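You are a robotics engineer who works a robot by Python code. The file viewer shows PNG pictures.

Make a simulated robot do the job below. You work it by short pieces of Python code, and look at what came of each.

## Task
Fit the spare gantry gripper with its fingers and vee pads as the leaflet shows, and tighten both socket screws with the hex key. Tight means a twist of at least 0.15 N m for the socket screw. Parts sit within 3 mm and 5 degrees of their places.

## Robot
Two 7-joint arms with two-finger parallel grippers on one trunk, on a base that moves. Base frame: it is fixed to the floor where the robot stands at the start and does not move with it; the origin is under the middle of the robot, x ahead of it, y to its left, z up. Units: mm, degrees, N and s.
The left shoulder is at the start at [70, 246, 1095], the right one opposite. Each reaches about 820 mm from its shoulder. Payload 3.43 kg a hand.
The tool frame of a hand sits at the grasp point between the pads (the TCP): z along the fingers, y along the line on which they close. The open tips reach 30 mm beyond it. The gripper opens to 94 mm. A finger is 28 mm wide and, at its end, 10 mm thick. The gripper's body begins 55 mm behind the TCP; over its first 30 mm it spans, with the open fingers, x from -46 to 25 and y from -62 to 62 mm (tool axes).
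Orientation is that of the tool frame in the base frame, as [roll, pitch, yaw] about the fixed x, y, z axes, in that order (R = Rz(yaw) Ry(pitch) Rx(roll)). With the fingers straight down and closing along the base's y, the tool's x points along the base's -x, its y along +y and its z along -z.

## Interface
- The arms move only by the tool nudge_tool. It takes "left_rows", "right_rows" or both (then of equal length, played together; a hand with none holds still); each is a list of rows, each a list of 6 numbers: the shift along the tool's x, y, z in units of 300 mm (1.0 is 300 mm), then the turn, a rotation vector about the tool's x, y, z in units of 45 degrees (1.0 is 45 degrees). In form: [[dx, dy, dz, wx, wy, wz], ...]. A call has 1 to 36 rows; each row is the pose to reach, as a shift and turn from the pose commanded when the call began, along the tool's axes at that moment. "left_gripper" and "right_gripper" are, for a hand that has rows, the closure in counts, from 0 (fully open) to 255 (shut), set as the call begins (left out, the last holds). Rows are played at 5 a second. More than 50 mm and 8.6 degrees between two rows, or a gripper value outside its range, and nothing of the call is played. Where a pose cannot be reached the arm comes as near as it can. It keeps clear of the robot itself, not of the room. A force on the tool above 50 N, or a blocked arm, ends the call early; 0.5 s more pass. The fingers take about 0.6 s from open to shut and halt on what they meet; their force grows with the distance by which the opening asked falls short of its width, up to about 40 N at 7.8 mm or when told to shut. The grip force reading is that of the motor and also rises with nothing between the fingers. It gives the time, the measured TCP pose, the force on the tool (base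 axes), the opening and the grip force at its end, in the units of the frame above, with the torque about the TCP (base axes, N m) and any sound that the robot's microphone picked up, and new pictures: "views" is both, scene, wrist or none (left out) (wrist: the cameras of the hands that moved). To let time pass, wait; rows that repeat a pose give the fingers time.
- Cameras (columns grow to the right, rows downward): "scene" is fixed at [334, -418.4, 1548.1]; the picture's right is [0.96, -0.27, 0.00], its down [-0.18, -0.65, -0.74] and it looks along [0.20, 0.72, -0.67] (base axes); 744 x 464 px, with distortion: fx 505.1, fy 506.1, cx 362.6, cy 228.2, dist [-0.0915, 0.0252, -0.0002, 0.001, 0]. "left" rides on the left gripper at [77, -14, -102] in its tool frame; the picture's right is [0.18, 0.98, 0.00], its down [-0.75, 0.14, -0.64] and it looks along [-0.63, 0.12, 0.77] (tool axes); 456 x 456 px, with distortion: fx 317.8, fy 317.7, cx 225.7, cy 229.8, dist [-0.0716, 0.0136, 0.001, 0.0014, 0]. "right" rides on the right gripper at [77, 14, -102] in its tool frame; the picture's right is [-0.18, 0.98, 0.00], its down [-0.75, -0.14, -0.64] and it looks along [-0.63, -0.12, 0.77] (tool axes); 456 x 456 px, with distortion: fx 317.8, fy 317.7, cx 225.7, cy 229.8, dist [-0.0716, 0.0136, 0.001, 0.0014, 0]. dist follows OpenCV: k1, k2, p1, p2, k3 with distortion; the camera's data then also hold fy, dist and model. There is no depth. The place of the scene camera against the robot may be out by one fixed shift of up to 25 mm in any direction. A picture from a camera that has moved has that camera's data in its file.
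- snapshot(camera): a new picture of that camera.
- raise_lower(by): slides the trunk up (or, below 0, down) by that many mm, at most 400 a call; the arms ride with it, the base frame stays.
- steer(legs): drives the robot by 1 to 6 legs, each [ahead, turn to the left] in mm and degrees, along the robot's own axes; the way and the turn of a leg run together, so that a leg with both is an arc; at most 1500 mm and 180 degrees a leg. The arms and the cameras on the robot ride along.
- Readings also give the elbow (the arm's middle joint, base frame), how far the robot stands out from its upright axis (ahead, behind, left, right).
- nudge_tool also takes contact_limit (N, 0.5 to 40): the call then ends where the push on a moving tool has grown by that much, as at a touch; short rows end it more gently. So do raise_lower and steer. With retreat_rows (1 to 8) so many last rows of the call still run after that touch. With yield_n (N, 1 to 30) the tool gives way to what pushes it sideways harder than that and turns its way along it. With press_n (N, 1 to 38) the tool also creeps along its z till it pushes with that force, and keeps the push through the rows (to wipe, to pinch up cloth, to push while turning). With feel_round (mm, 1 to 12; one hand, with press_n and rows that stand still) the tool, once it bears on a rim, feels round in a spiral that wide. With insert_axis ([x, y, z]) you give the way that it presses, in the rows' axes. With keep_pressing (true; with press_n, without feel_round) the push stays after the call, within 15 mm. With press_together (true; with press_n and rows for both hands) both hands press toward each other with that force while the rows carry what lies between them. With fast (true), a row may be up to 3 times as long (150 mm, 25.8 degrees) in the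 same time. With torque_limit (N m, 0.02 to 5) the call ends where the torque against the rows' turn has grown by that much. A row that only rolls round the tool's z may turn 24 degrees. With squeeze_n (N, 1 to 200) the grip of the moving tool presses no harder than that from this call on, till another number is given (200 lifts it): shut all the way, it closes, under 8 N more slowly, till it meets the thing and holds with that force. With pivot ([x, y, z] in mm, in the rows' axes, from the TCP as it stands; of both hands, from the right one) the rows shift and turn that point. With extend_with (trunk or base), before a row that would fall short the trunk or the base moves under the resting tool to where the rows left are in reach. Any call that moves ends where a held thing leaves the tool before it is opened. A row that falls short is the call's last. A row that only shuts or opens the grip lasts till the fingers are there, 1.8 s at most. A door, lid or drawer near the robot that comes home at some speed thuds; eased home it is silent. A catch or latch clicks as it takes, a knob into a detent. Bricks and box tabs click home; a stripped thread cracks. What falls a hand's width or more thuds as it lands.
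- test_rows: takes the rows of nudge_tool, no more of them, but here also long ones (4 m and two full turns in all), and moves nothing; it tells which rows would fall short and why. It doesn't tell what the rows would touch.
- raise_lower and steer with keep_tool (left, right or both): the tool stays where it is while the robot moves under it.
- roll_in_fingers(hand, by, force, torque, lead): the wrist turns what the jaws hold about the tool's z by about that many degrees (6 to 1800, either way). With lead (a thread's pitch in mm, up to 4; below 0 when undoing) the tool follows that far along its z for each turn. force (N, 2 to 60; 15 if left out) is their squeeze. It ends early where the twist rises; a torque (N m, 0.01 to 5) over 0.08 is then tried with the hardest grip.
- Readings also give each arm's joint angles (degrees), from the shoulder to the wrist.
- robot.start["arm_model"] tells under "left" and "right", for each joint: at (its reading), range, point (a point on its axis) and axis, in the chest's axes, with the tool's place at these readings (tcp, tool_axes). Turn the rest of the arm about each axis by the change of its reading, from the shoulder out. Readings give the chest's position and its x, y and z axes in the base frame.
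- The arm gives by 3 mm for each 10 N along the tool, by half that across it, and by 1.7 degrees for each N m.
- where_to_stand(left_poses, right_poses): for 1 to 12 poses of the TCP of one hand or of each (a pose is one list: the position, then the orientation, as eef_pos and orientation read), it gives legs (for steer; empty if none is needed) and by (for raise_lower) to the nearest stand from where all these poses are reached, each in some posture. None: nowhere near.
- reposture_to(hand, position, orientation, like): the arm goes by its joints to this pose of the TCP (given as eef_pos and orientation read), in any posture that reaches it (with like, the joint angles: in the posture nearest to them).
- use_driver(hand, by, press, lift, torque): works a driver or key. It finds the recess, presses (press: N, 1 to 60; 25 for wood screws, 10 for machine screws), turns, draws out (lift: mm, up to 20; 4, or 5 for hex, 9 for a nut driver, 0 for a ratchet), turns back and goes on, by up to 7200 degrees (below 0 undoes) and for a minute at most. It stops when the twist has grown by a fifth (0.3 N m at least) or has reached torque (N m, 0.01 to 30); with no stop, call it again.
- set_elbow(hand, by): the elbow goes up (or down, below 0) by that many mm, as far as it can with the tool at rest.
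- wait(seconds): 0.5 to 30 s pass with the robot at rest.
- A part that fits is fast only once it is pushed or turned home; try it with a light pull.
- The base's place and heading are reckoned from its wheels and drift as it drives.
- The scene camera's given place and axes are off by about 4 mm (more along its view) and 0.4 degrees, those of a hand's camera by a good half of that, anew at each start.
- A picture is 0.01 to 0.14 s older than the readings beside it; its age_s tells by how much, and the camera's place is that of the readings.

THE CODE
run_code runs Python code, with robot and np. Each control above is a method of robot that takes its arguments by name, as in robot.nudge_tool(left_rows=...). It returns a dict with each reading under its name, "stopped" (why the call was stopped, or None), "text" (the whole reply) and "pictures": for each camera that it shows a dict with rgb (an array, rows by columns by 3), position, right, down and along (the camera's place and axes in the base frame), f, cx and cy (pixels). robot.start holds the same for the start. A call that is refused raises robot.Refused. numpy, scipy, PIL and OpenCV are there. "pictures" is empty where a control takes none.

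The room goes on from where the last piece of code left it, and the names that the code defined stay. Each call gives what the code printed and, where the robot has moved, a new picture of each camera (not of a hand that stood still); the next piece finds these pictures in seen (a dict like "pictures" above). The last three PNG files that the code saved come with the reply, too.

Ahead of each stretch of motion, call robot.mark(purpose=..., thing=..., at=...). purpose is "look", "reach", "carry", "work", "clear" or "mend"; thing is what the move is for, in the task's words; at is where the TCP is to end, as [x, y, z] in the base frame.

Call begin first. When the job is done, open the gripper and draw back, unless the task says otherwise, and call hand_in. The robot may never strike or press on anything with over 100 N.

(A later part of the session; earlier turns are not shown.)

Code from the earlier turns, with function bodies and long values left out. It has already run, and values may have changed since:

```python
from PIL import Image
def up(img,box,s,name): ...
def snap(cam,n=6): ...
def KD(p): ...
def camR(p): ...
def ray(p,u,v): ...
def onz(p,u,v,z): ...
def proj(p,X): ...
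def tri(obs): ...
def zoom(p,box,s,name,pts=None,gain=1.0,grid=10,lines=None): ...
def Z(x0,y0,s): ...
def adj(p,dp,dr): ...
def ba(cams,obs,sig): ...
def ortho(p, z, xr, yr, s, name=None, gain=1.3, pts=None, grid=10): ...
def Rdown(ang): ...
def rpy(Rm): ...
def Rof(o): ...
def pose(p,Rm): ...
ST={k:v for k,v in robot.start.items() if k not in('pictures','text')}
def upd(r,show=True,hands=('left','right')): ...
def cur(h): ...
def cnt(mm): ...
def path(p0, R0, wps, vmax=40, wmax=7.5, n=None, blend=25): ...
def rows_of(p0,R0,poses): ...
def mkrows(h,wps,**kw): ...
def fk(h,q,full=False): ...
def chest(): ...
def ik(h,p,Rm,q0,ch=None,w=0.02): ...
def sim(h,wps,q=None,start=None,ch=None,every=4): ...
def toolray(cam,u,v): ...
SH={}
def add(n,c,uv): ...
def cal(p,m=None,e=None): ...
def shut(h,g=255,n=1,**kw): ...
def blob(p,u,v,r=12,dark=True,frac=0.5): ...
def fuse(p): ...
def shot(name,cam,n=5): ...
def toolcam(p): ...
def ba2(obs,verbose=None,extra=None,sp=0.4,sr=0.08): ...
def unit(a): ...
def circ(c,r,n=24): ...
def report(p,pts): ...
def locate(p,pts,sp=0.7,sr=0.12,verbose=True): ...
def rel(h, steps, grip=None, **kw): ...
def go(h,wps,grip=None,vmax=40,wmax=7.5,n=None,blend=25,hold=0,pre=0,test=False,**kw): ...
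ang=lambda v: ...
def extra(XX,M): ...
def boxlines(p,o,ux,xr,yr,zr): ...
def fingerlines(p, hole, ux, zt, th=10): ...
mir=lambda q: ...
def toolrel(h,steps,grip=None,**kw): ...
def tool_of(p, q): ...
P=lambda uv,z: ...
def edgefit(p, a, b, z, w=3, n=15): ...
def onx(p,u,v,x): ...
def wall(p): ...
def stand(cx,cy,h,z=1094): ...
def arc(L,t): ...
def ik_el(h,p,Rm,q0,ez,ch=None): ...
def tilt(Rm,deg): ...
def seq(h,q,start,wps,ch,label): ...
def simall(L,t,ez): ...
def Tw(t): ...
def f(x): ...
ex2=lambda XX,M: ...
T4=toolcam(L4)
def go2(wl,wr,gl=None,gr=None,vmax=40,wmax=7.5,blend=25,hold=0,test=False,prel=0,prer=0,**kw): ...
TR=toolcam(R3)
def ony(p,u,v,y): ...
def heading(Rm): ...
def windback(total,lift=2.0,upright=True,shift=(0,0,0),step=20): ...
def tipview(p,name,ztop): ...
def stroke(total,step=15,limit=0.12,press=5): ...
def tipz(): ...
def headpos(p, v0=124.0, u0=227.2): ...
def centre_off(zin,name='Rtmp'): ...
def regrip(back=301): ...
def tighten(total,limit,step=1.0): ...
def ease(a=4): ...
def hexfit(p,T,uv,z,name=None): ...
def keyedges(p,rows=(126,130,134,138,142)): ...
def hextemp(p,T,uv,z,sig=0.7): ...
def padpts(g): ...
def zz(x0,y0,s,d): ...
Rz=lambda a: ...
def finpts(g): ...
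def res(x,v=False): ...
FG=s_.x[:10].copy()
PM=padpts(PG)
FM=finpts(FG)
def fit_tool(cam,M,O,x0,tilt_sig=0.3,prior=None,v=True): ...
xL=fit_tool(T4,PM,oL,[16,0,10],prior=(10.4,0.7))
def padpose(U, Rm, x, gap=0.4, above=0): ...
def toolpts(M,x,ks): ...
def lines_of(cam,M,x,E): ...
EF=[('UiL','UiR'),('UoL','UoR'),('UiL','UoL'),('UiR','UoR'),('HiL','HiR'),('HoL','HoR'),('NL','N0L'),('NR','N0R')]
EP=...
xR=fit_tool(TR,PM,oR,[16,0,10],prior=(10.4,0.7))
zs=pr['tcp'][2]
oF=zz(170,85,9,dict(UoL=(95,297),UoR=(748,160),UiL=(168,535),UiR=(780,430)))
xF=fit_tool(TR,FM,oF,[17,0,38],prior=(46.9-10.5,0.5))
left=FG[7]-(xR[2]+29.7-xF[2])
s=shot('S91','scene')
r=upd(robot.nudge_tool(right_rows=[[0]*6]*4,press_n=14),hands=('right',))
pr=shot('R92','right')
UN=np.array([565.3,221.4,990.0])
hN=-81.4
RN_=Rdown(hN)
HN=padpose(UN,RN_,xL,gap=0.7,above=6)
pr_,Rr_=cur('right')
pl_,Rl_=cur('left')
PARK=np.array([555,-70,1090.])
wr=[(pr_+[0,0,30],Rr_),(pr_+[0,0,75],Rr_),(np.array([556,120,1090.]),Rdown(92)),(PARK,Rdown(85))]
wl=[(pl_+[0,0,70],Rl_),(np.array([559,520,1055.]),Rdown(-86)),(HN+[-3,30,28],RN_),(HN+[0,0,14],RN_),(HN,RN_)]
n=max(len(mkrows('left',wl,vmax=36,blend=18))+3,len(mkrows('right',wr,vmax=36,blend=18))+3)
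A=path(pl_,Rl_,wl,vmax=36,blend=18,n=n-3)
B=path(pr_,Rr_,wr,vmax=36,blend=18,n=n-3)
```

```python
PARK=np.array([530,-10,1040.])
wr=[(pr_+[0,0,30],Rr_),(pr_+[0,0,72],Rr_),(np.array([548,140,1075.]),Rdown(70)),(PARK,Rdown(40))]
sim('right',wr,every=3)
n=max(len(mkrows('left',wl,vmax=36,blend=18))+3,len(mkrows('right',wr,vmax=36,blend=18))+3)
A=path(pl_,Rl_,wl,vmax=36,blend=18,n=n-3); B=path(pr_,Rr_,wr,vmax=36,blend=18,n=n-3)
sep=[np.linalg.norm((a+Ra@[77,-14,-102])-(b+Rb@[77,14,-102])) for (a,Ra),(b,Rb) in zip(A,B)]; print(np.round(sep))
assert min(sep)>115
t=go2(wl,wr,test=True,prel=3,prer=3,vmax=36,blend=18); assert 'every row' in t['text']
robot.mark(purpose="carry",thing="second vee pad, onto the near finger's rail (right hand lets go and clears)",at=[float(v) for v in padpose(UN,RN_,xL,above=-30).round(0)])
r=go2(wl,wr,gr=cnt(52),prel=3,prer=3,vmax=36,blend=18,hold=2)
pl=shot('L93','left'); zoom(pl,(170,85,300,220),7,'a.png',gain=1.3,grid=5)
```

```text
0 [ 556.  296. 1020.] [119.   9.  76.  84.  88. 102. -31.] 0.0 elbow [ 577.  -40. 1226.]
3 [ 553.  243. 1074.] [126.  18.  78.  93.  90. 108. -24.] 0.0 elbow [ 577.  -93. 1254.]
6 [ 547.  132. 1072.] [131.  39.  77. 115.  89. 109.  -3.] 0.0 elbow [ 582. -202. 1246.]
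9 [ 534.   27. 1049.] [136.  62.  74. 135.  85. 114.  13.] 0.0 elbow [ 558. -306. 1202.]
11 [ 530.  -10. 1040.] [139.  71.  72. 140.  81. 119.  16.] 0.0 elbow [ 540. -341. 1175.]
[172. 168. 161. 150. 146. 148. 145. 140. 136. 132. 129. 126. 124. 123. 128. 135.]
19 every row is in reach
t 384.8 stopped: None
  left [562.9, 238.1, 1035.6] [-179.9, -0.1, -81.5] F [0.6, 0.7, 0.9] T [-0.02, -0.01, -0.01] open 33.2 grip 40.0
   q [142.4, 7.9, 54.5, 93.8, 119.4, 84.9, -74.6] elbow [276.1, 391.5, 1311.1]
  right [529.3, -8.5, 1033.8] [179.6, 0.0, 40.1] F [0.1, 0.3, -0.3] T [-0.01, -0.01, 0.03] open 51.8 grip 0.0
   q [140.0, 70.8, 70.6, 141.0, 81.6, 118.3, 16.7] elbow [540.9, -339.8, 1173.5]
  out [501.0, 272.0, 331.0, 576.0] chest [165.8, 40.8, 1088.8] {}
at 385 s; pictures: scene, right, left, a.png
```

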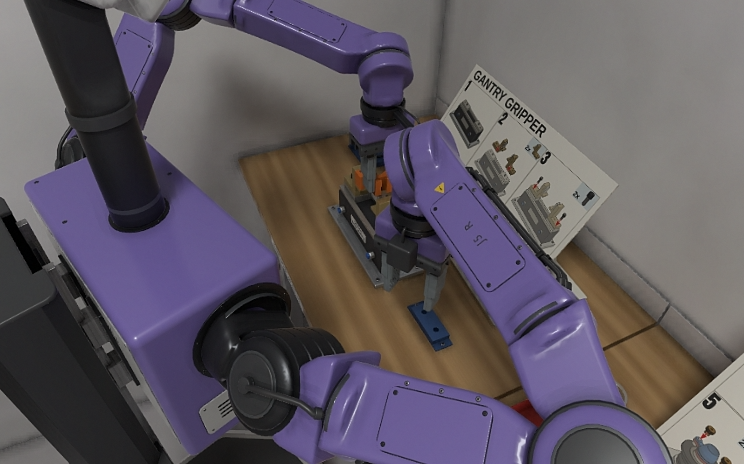

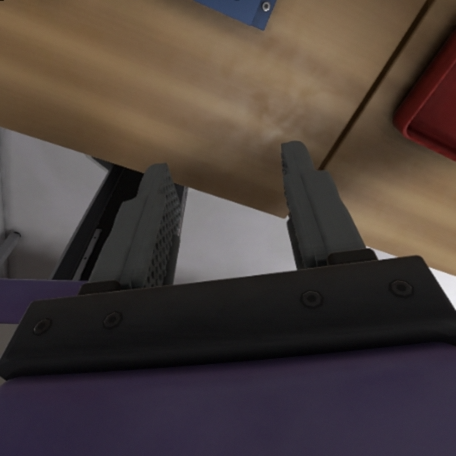

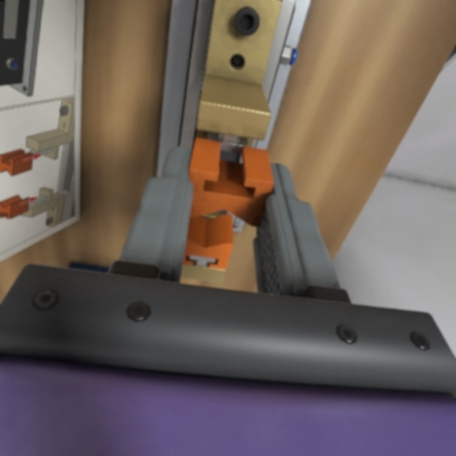

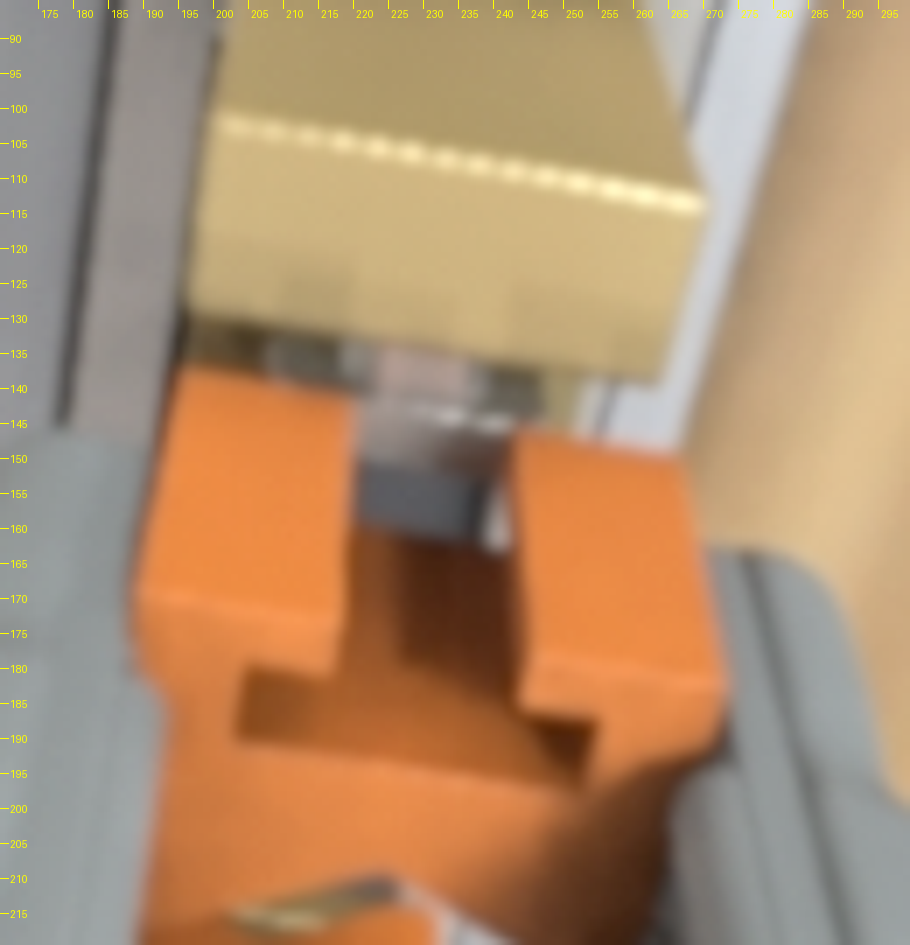

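```python
pl=SH['L93']
oN=zz(170,85,7,dict(UoL=(210,118),UoR=(712,203),UiL=(187,312),UiR=(660,387)))
oL=zz(170,85,7,dict(A=(137,590),lL=(346,617),lR=(530,650),B=(730,684),iL=(334,676),iR=(518,708),LB=(246,663),LF=(234,740),RB=(601,720),RF=(583,793),A_b=(180,365),lL_b=(360,398),lR_b=(513,429),B_b=(683,458)))
xL=fit_tool(T4,PM,oL,[16,0,10],prior=(10.2,0.5))
zg=pl['tcp'][2]-989.8
xN=fit_tool(T4,FM,oN,[17,0,46],prior=(zg,0.7)); xN0=fit_tool(T4,FM,oN,[17,0,46])
print('pad bottom back centre',toolpts(PM,xL,['lL_b','lR_b']).mean(0).round(2),'upright',xN[:3].round(2),zg)
zoom(pl,(180,90,285,195),9,'a.png',gain=1.3,grid=5,lines=lines_of(T4,FM,xN,EF)+lines_of(T4,PM,xL,EP))
```

```text
[15.61  0.14 10.18 -0.42 -0.11 -0.21] sd [0.2  0.07 0.32 0.17 0.19 0.27] rms 0.28
[17.3  -0.46 45.5  -0.02  0.08 -1.1 ] sd [0.21 0.11 0.52 0.3  0.3  0.32] rms 0.32
[17.64 -0.54 44.55  0.01  0.08 -1.09] sd [0.29 0.12 0.77 0.3  0.3  0.32] rms 0.27
pad bottom back centre [15.55  0.36 39.85] upright [17.3  -0.46 45.5 ] 46.27127667639138
at 385 s; pictures: a.png
```

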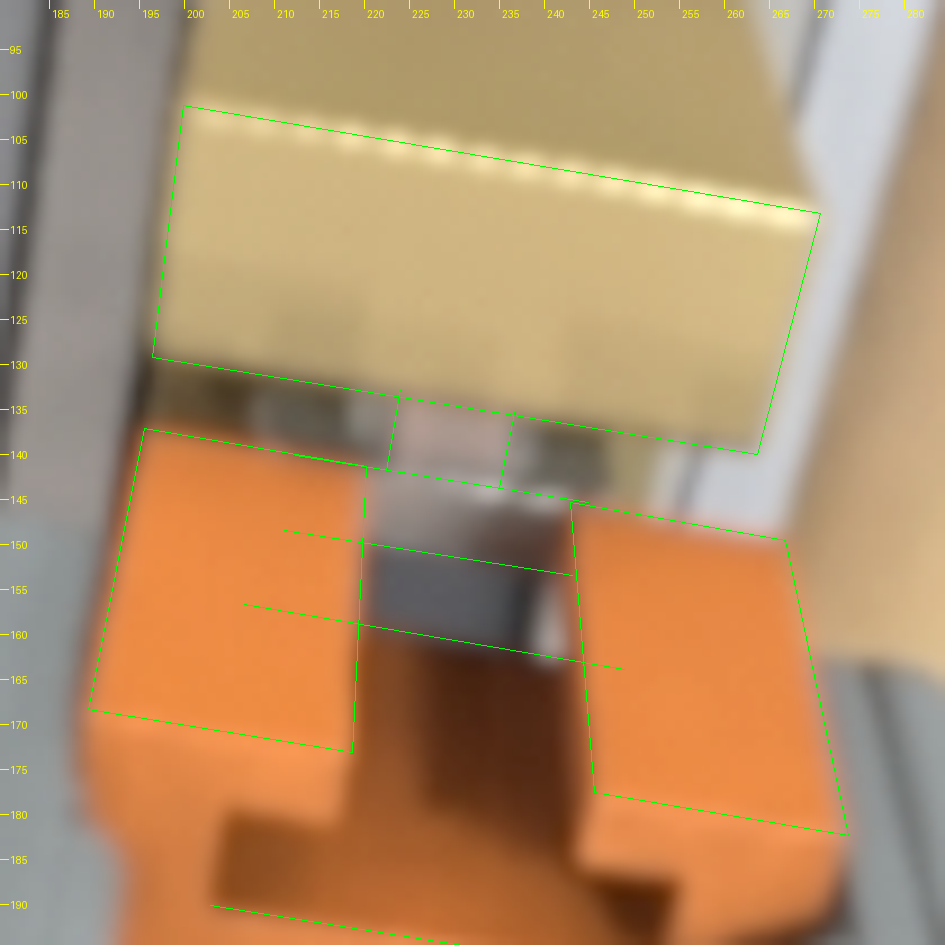

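```python
zs=pl['tcp'][2]
r=toolrel('left',[[0.45,-0.6,z,0,0,-0.7] for z in (1,3,5,7,9,11,13,16,20,24,28,31,33.5,35.5,37,38.5,40)],contact_limit=5)
pl=shot('L94','left'); print('went down',zs-pl['tcp'][2])
zoom(pl,(180,95,285,210),9,'a.png',gain=1.3,grid=5)
```

```text
t 388.9 stopped: stopped in row 17 (left hand): the force on the tool changed by as much as was asked; the commanded pose now lies on the row's line, as far along as the tool got
  left [562.1, 238.2, 1000.7] [-179.9, 0.0, -80.6] F [0.3, -0.3, 0.4] T [0.03, -0.03, -0.01] open 32.9 grip 39.6
   q [139.2, 7.5, 53.7, 96.1, 118.1, 79.6, -69.8] elbow [289.8, 400.1, 1297.0]
  out [502.0, 272.0, 327.0, 576.0] chest [165.7, 40.7, 1088.7] {}
went down 35.10131426597127
at 389 s; pictures: scene, left, a.png
```

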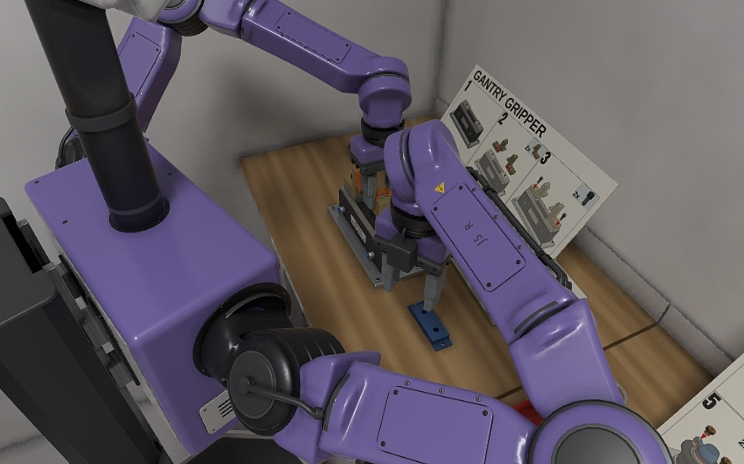

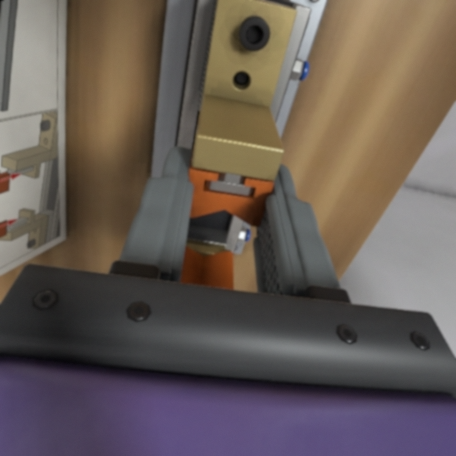

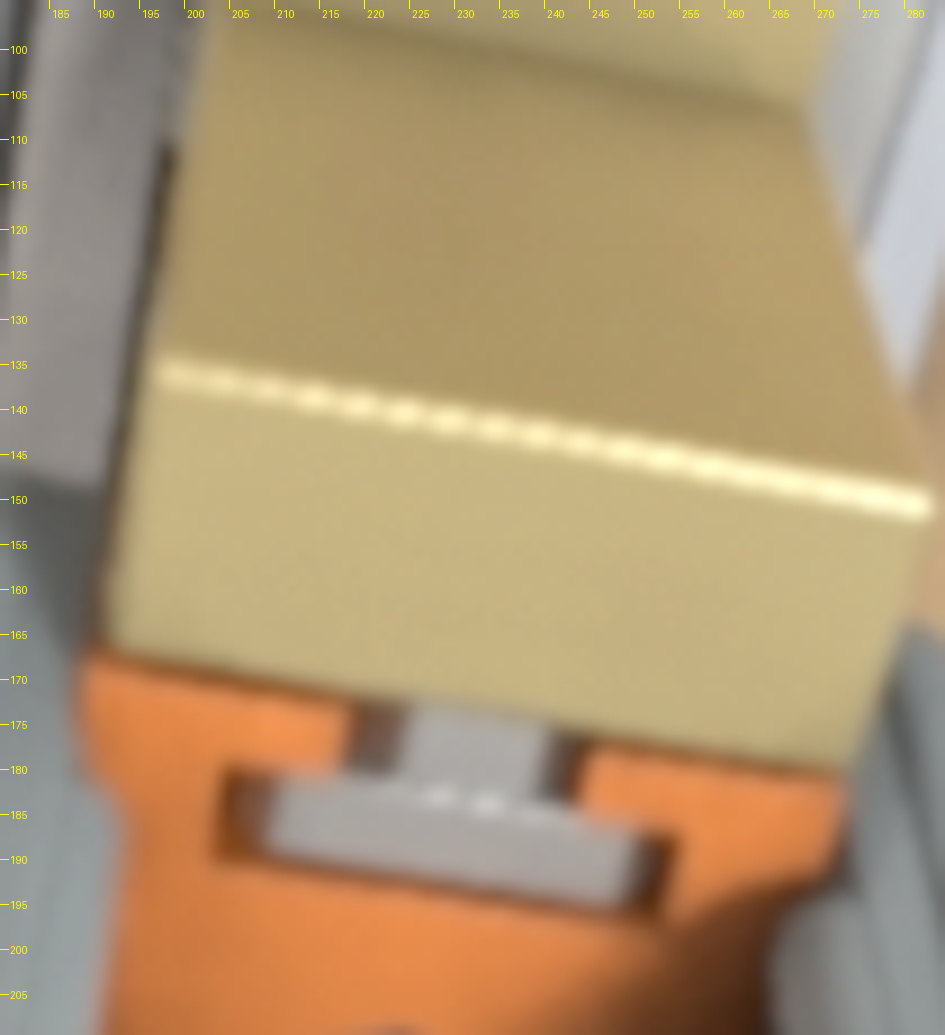

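```python
robot.mark(purpose="work",thing="vee pad, press home on the near finger",at=[562,238,1000])
r=upd(robot.nudge_tool(left_rows=[[0]*6]*6,press_n=13),hands=('left',))
print([l for l in r['text'].split('\n') if 'sound' in l.lower() or 'click' in l.lower() or 'mean' in l])
pl=shot('L95','left'); print('went down',zs-pl['tcp'][2])
zoom(pl,(180,95,285,210),8,'a.png',gain=1.3,grid=5)
if ST['left_wrist_force'][2]>8:
    robot.mark(purpose="clear",thing="vee pad, left hand lets go",at=[562,238,1095])
    r=toolrel('left',[[0,0,-z] for z in (2,3,3,8,24,48,74,92,99,99)],grip=cnt(56))
    pl=shot('L96','left'); zoom(pl,(150,0,320,200),5,'b.png',gain=1.2,grid=10)
```

```text
t 390.2 stopped: None
  left [561.9, 238.1, 1000.5] [-179.5, -0.2, -80.6] F [-0.7, 1.6, 12.2] T [0.09, -0.08, 0.02] open 32.9 grip 39.2
   q [139.1, 7.6, 53.7, 96.2, 117.9, 79.2, -69.4] elbow [289.7, 396.7, 1296.9]
  out [501.0, 272.0, 328.0, 576.0] chest [165.0, 41.4, 1088.9] {}
['left_mean force: [-0.82, 1.45, 10.74]', 'right_mean force: [0.2, -0.01, 0.13]']
went down 35.915764985784904
t 392.4 stopped: None
  left [562.7, 236.0, 1091.9] [179.9, 0.1, -80.7] F [-0.8, -0.7, 0.3] T [-0.01, 0.0, 0.03] open 56.3 grip 0.1
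   q [145.9, 7.7, 56.7, 88.0, 118.8, 94.9, -79.9] elbow [264.3, 383.9, 1319.7]
  out [498.0, 272.0, 331.0, 576.0] chest [167.0, 39.1, 1090.3] {}
at 392 s; pictures: scene, left, a.png, b.png
```

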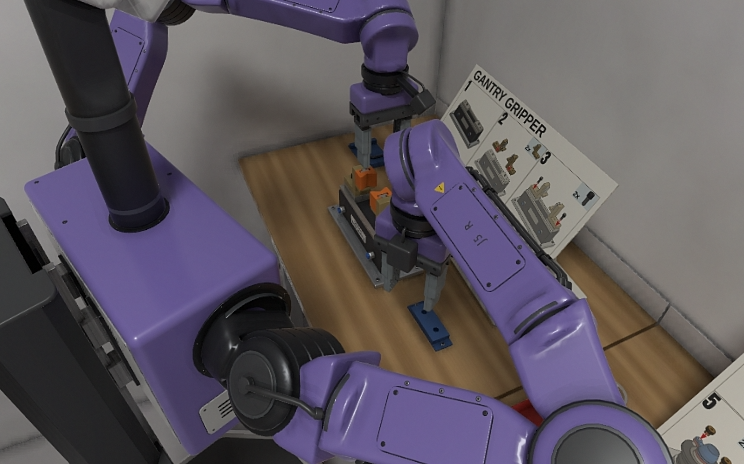

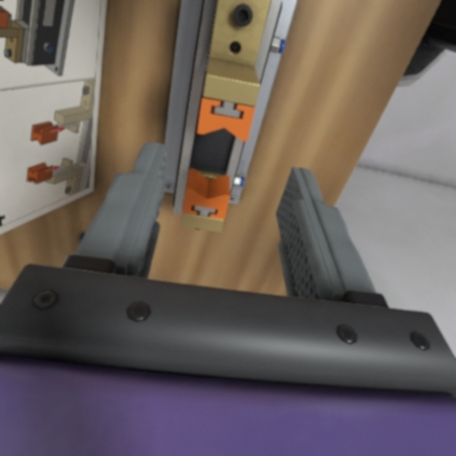

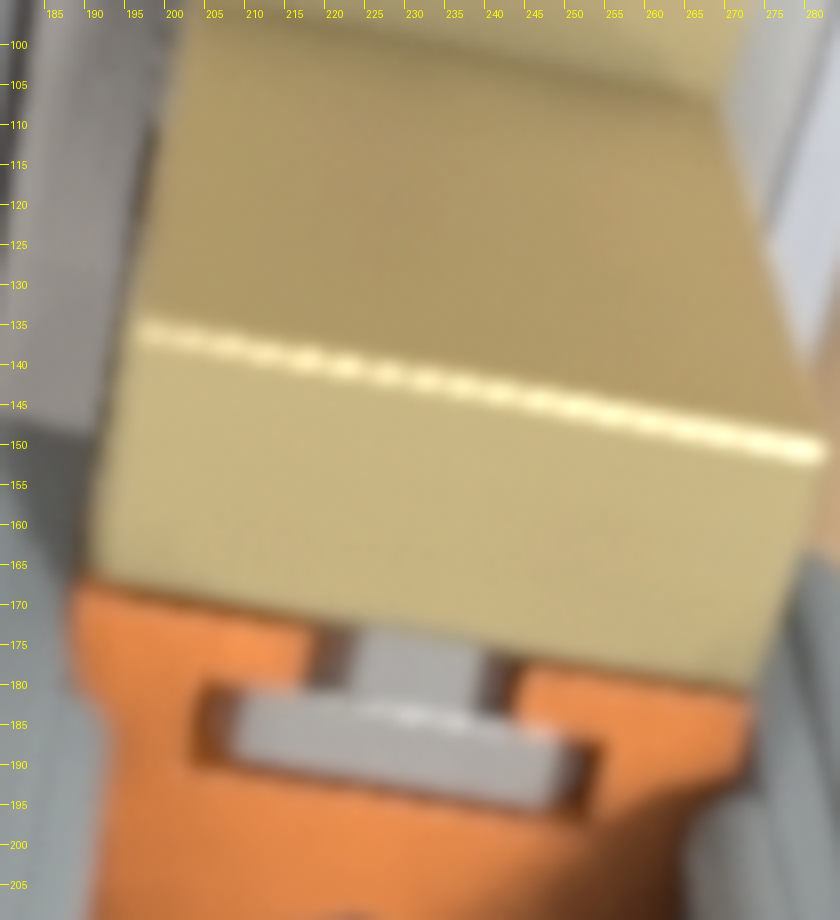

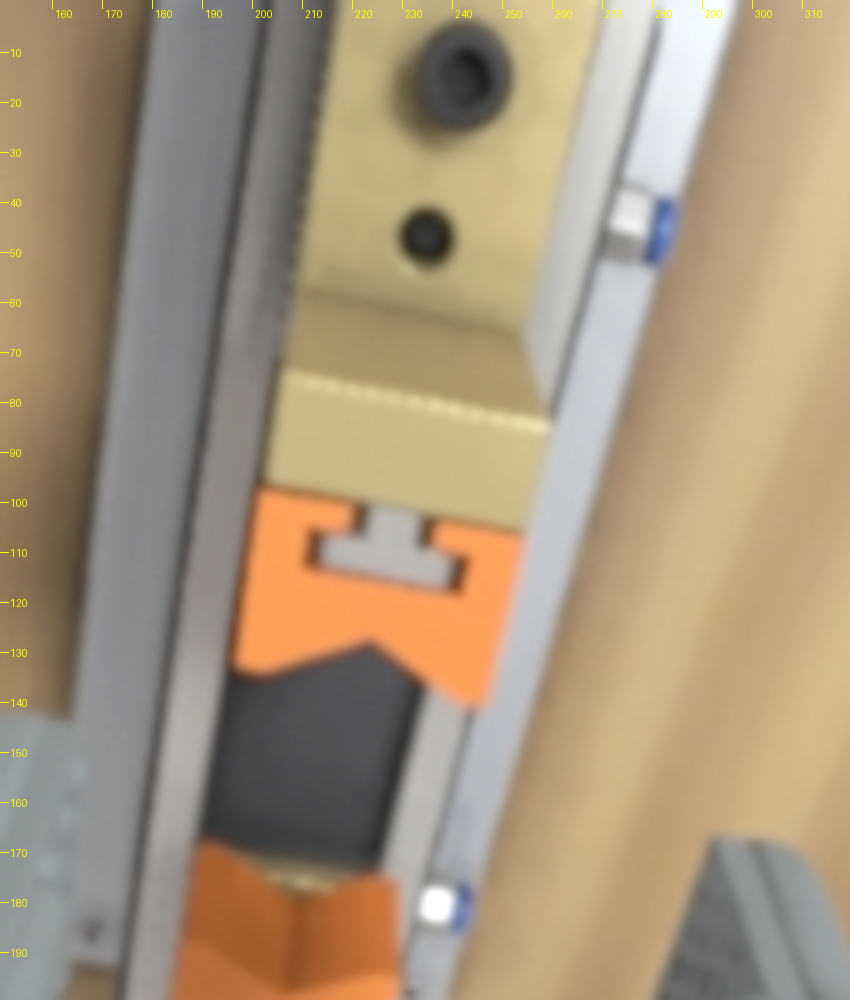

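```python
def circ3(c,r,n=16): return [np.array(c)+[r*np.cos(a),r*np.sin(a),0] for a in np.arange(n)*2*np.pi/n]
zoom(SH['L95'],(205,0,305,110),8,'a.png',gain=1.3,grid=5)
zoom(SH['R92'],(150,0,260,110),8,'b.png',gain=1.9,grid=5)
zoom(SH['L96'],(160,150,260,250),8,'c.png',gain=1.2,grid=5)
pl=SH['L96']; q=cal(pl); z_=Z(150,0,5)
def hd(q,a,b,z): 
    d=onz(q,*a,z)-onz(q,*b,z); return round(np.degrees(np.arctan2(d[1],d[0]))%180,2)
f=lambda u,v:(150+u/5-.5,v/5-.5)
print('near upright outer edge normal',hd(q,f(283,375),f(553,428),990)+90)
print('body rail left edge',hd(q,f(120,990),f(257,5),925),'right',hd(q,f(400,940),f(660,5),925))
```

```text
near upright outer edge normal 99.42
body rail left edge 98.11 right 97.37
at 392 s; pictures: a.png, b.png, c.png
```

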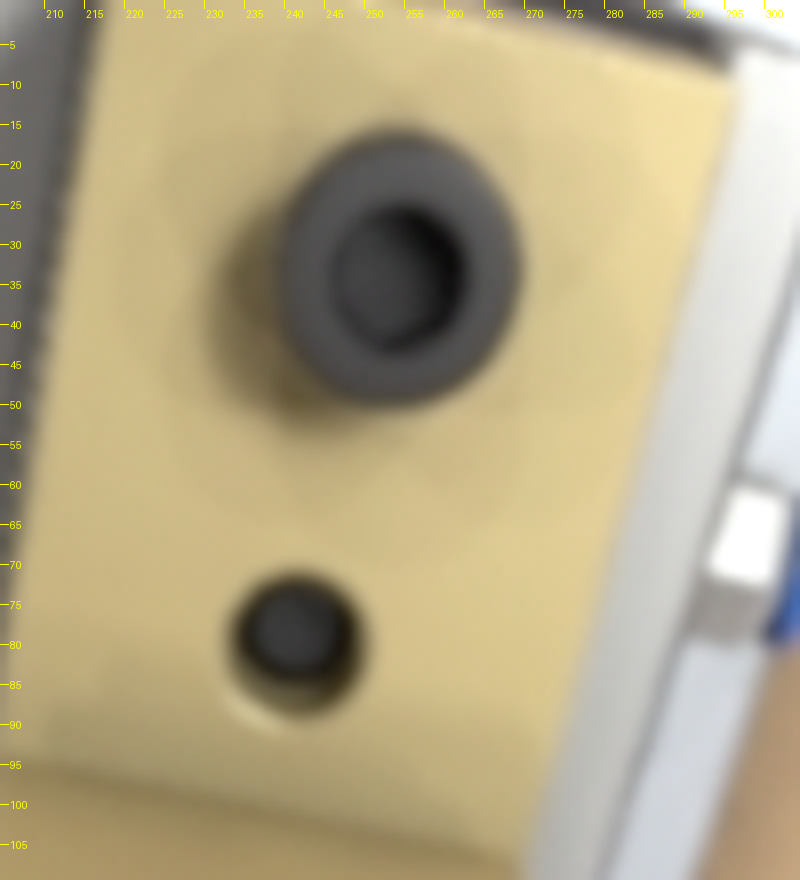

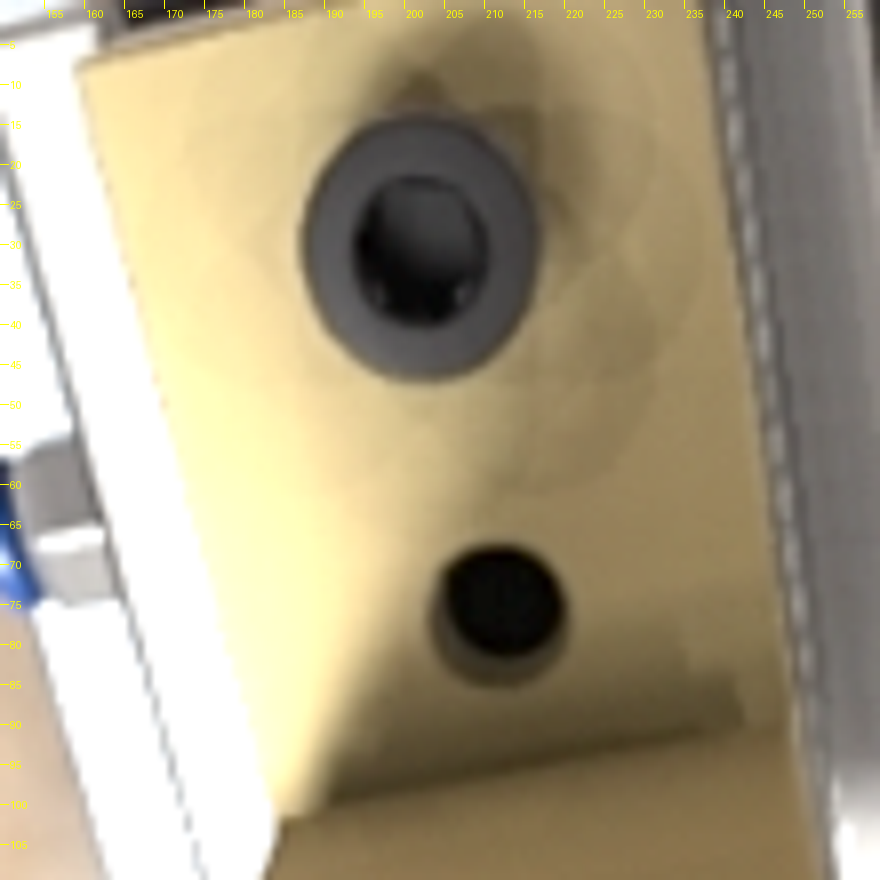

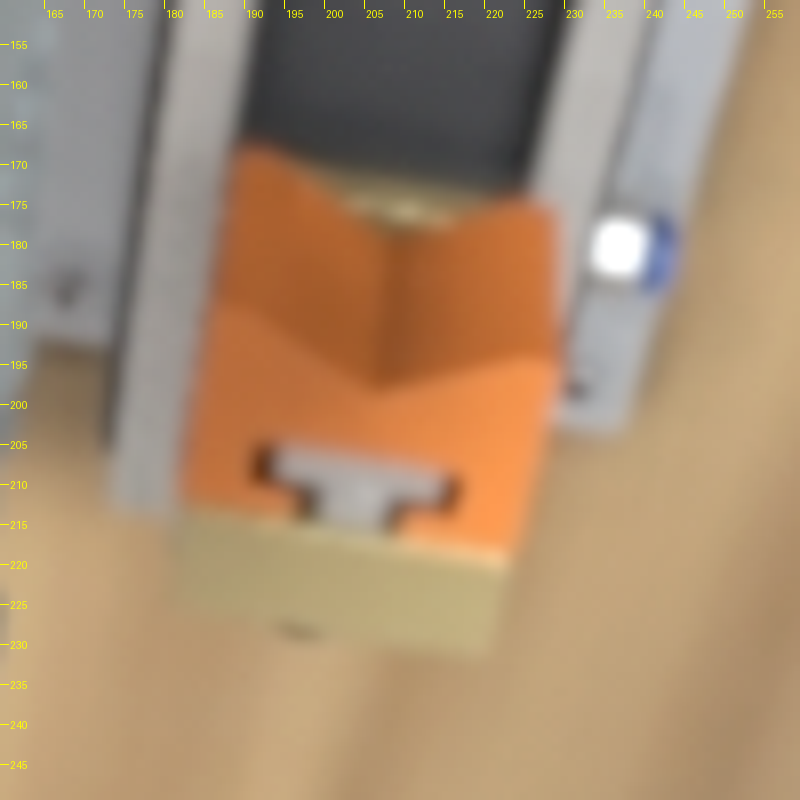

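```python
END=np.array([520,400,1130.])
q=sim('left',[(END,Rdown(-75))],every=2)
robot.mark(purpose="clear",thing="gantry gripper, hands clear",at=[float(v) for v in END])
r=go('left',[(END,Rdown(-75))],vmax=36)
s=shot('S99','scene'); zoom(s,(310,120,440,290),6,'a.png',gain=1.5)
s0=robot.start['pictures']['scene']; Image.fromarray(s0['rgb']).save('b.png')
```

```text
0 [ 559.  251. 1095.] [147.  10.  56.  89. 118.  95. -81.] 0.0 elbow [ 257.  393. 1323.]
2 [ 544.  307. 1108.] [149.  17.  51.  92. 116.  98. -86.] 0.0 elbow [ 229.  419. 1325.]
4 [ 528.  368. 1123.] [152.  23.  46.  92. 113. 101. -92.] 0.0 elbow [ 201.  441. 1324.]
6 [ 520.  400. 1130.] [154.  26.  43.  92. 111. 103. -96.] 0.0 elbow [ 188.  450. 1322.]
t 394.3 stopped: None
  left [519.2, 401.2, 1131.5] [-179.9, 0.1, -75.2] F [0.2, 0.0, -0.4] T [0.02, -0.04, -0.01] open 56.3 grip 0.1
   q [153.2, 26.4, 44.3, 91.5, 110.3, 104.2, -95.8] elbow [190.6, 453.8, 1318.7]
  out [532.0, 272.0, 436.0, 576.0] chest [166.9, 39.3, 1089.9] {}
at 394 s; pictures: scene, left, a.png, b.png
```

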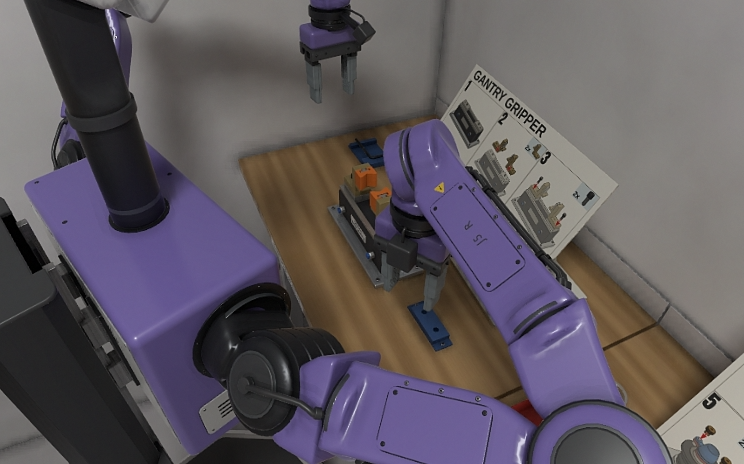

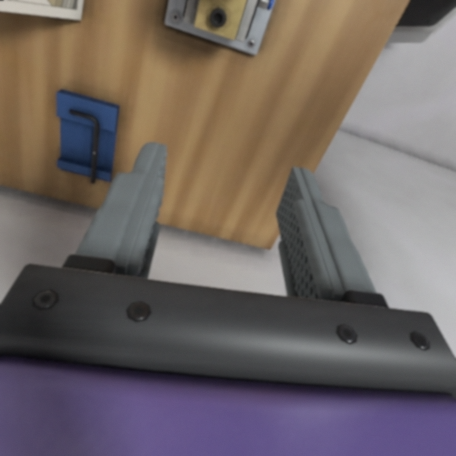

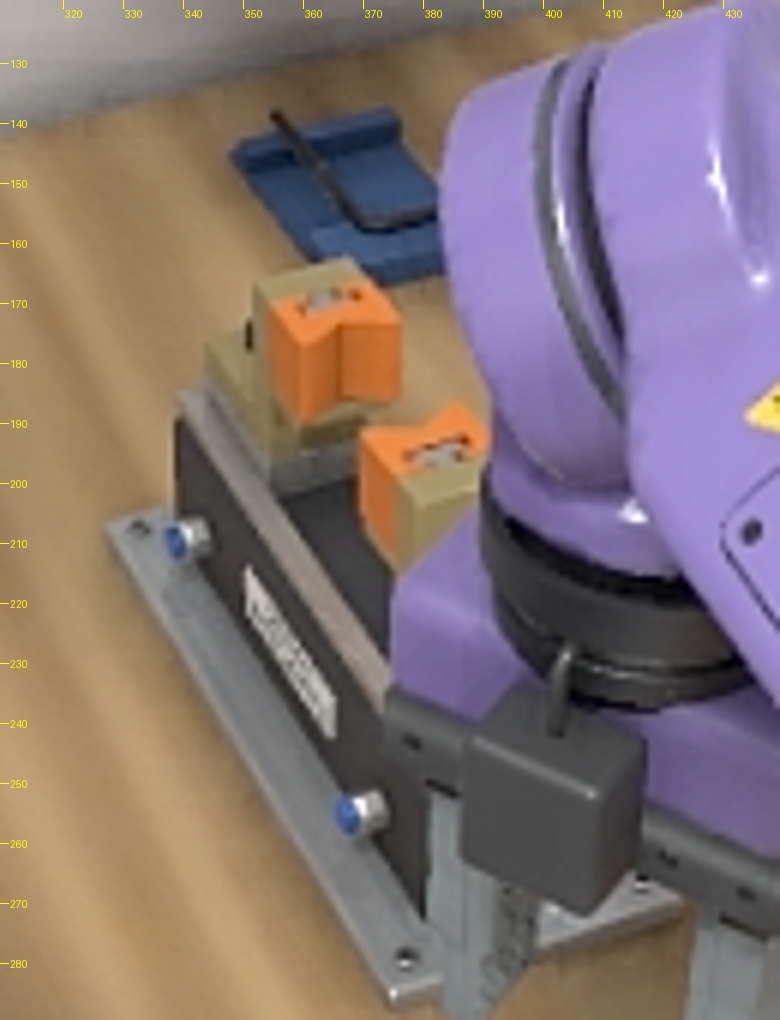

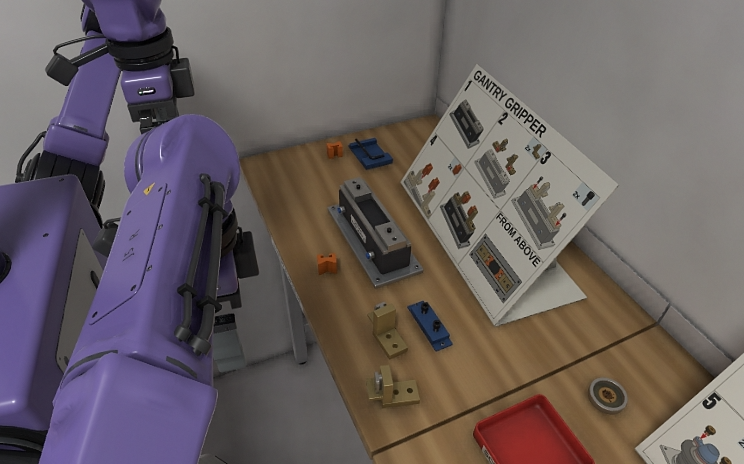

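Request:
hand_in()

```text
Handed in.
```

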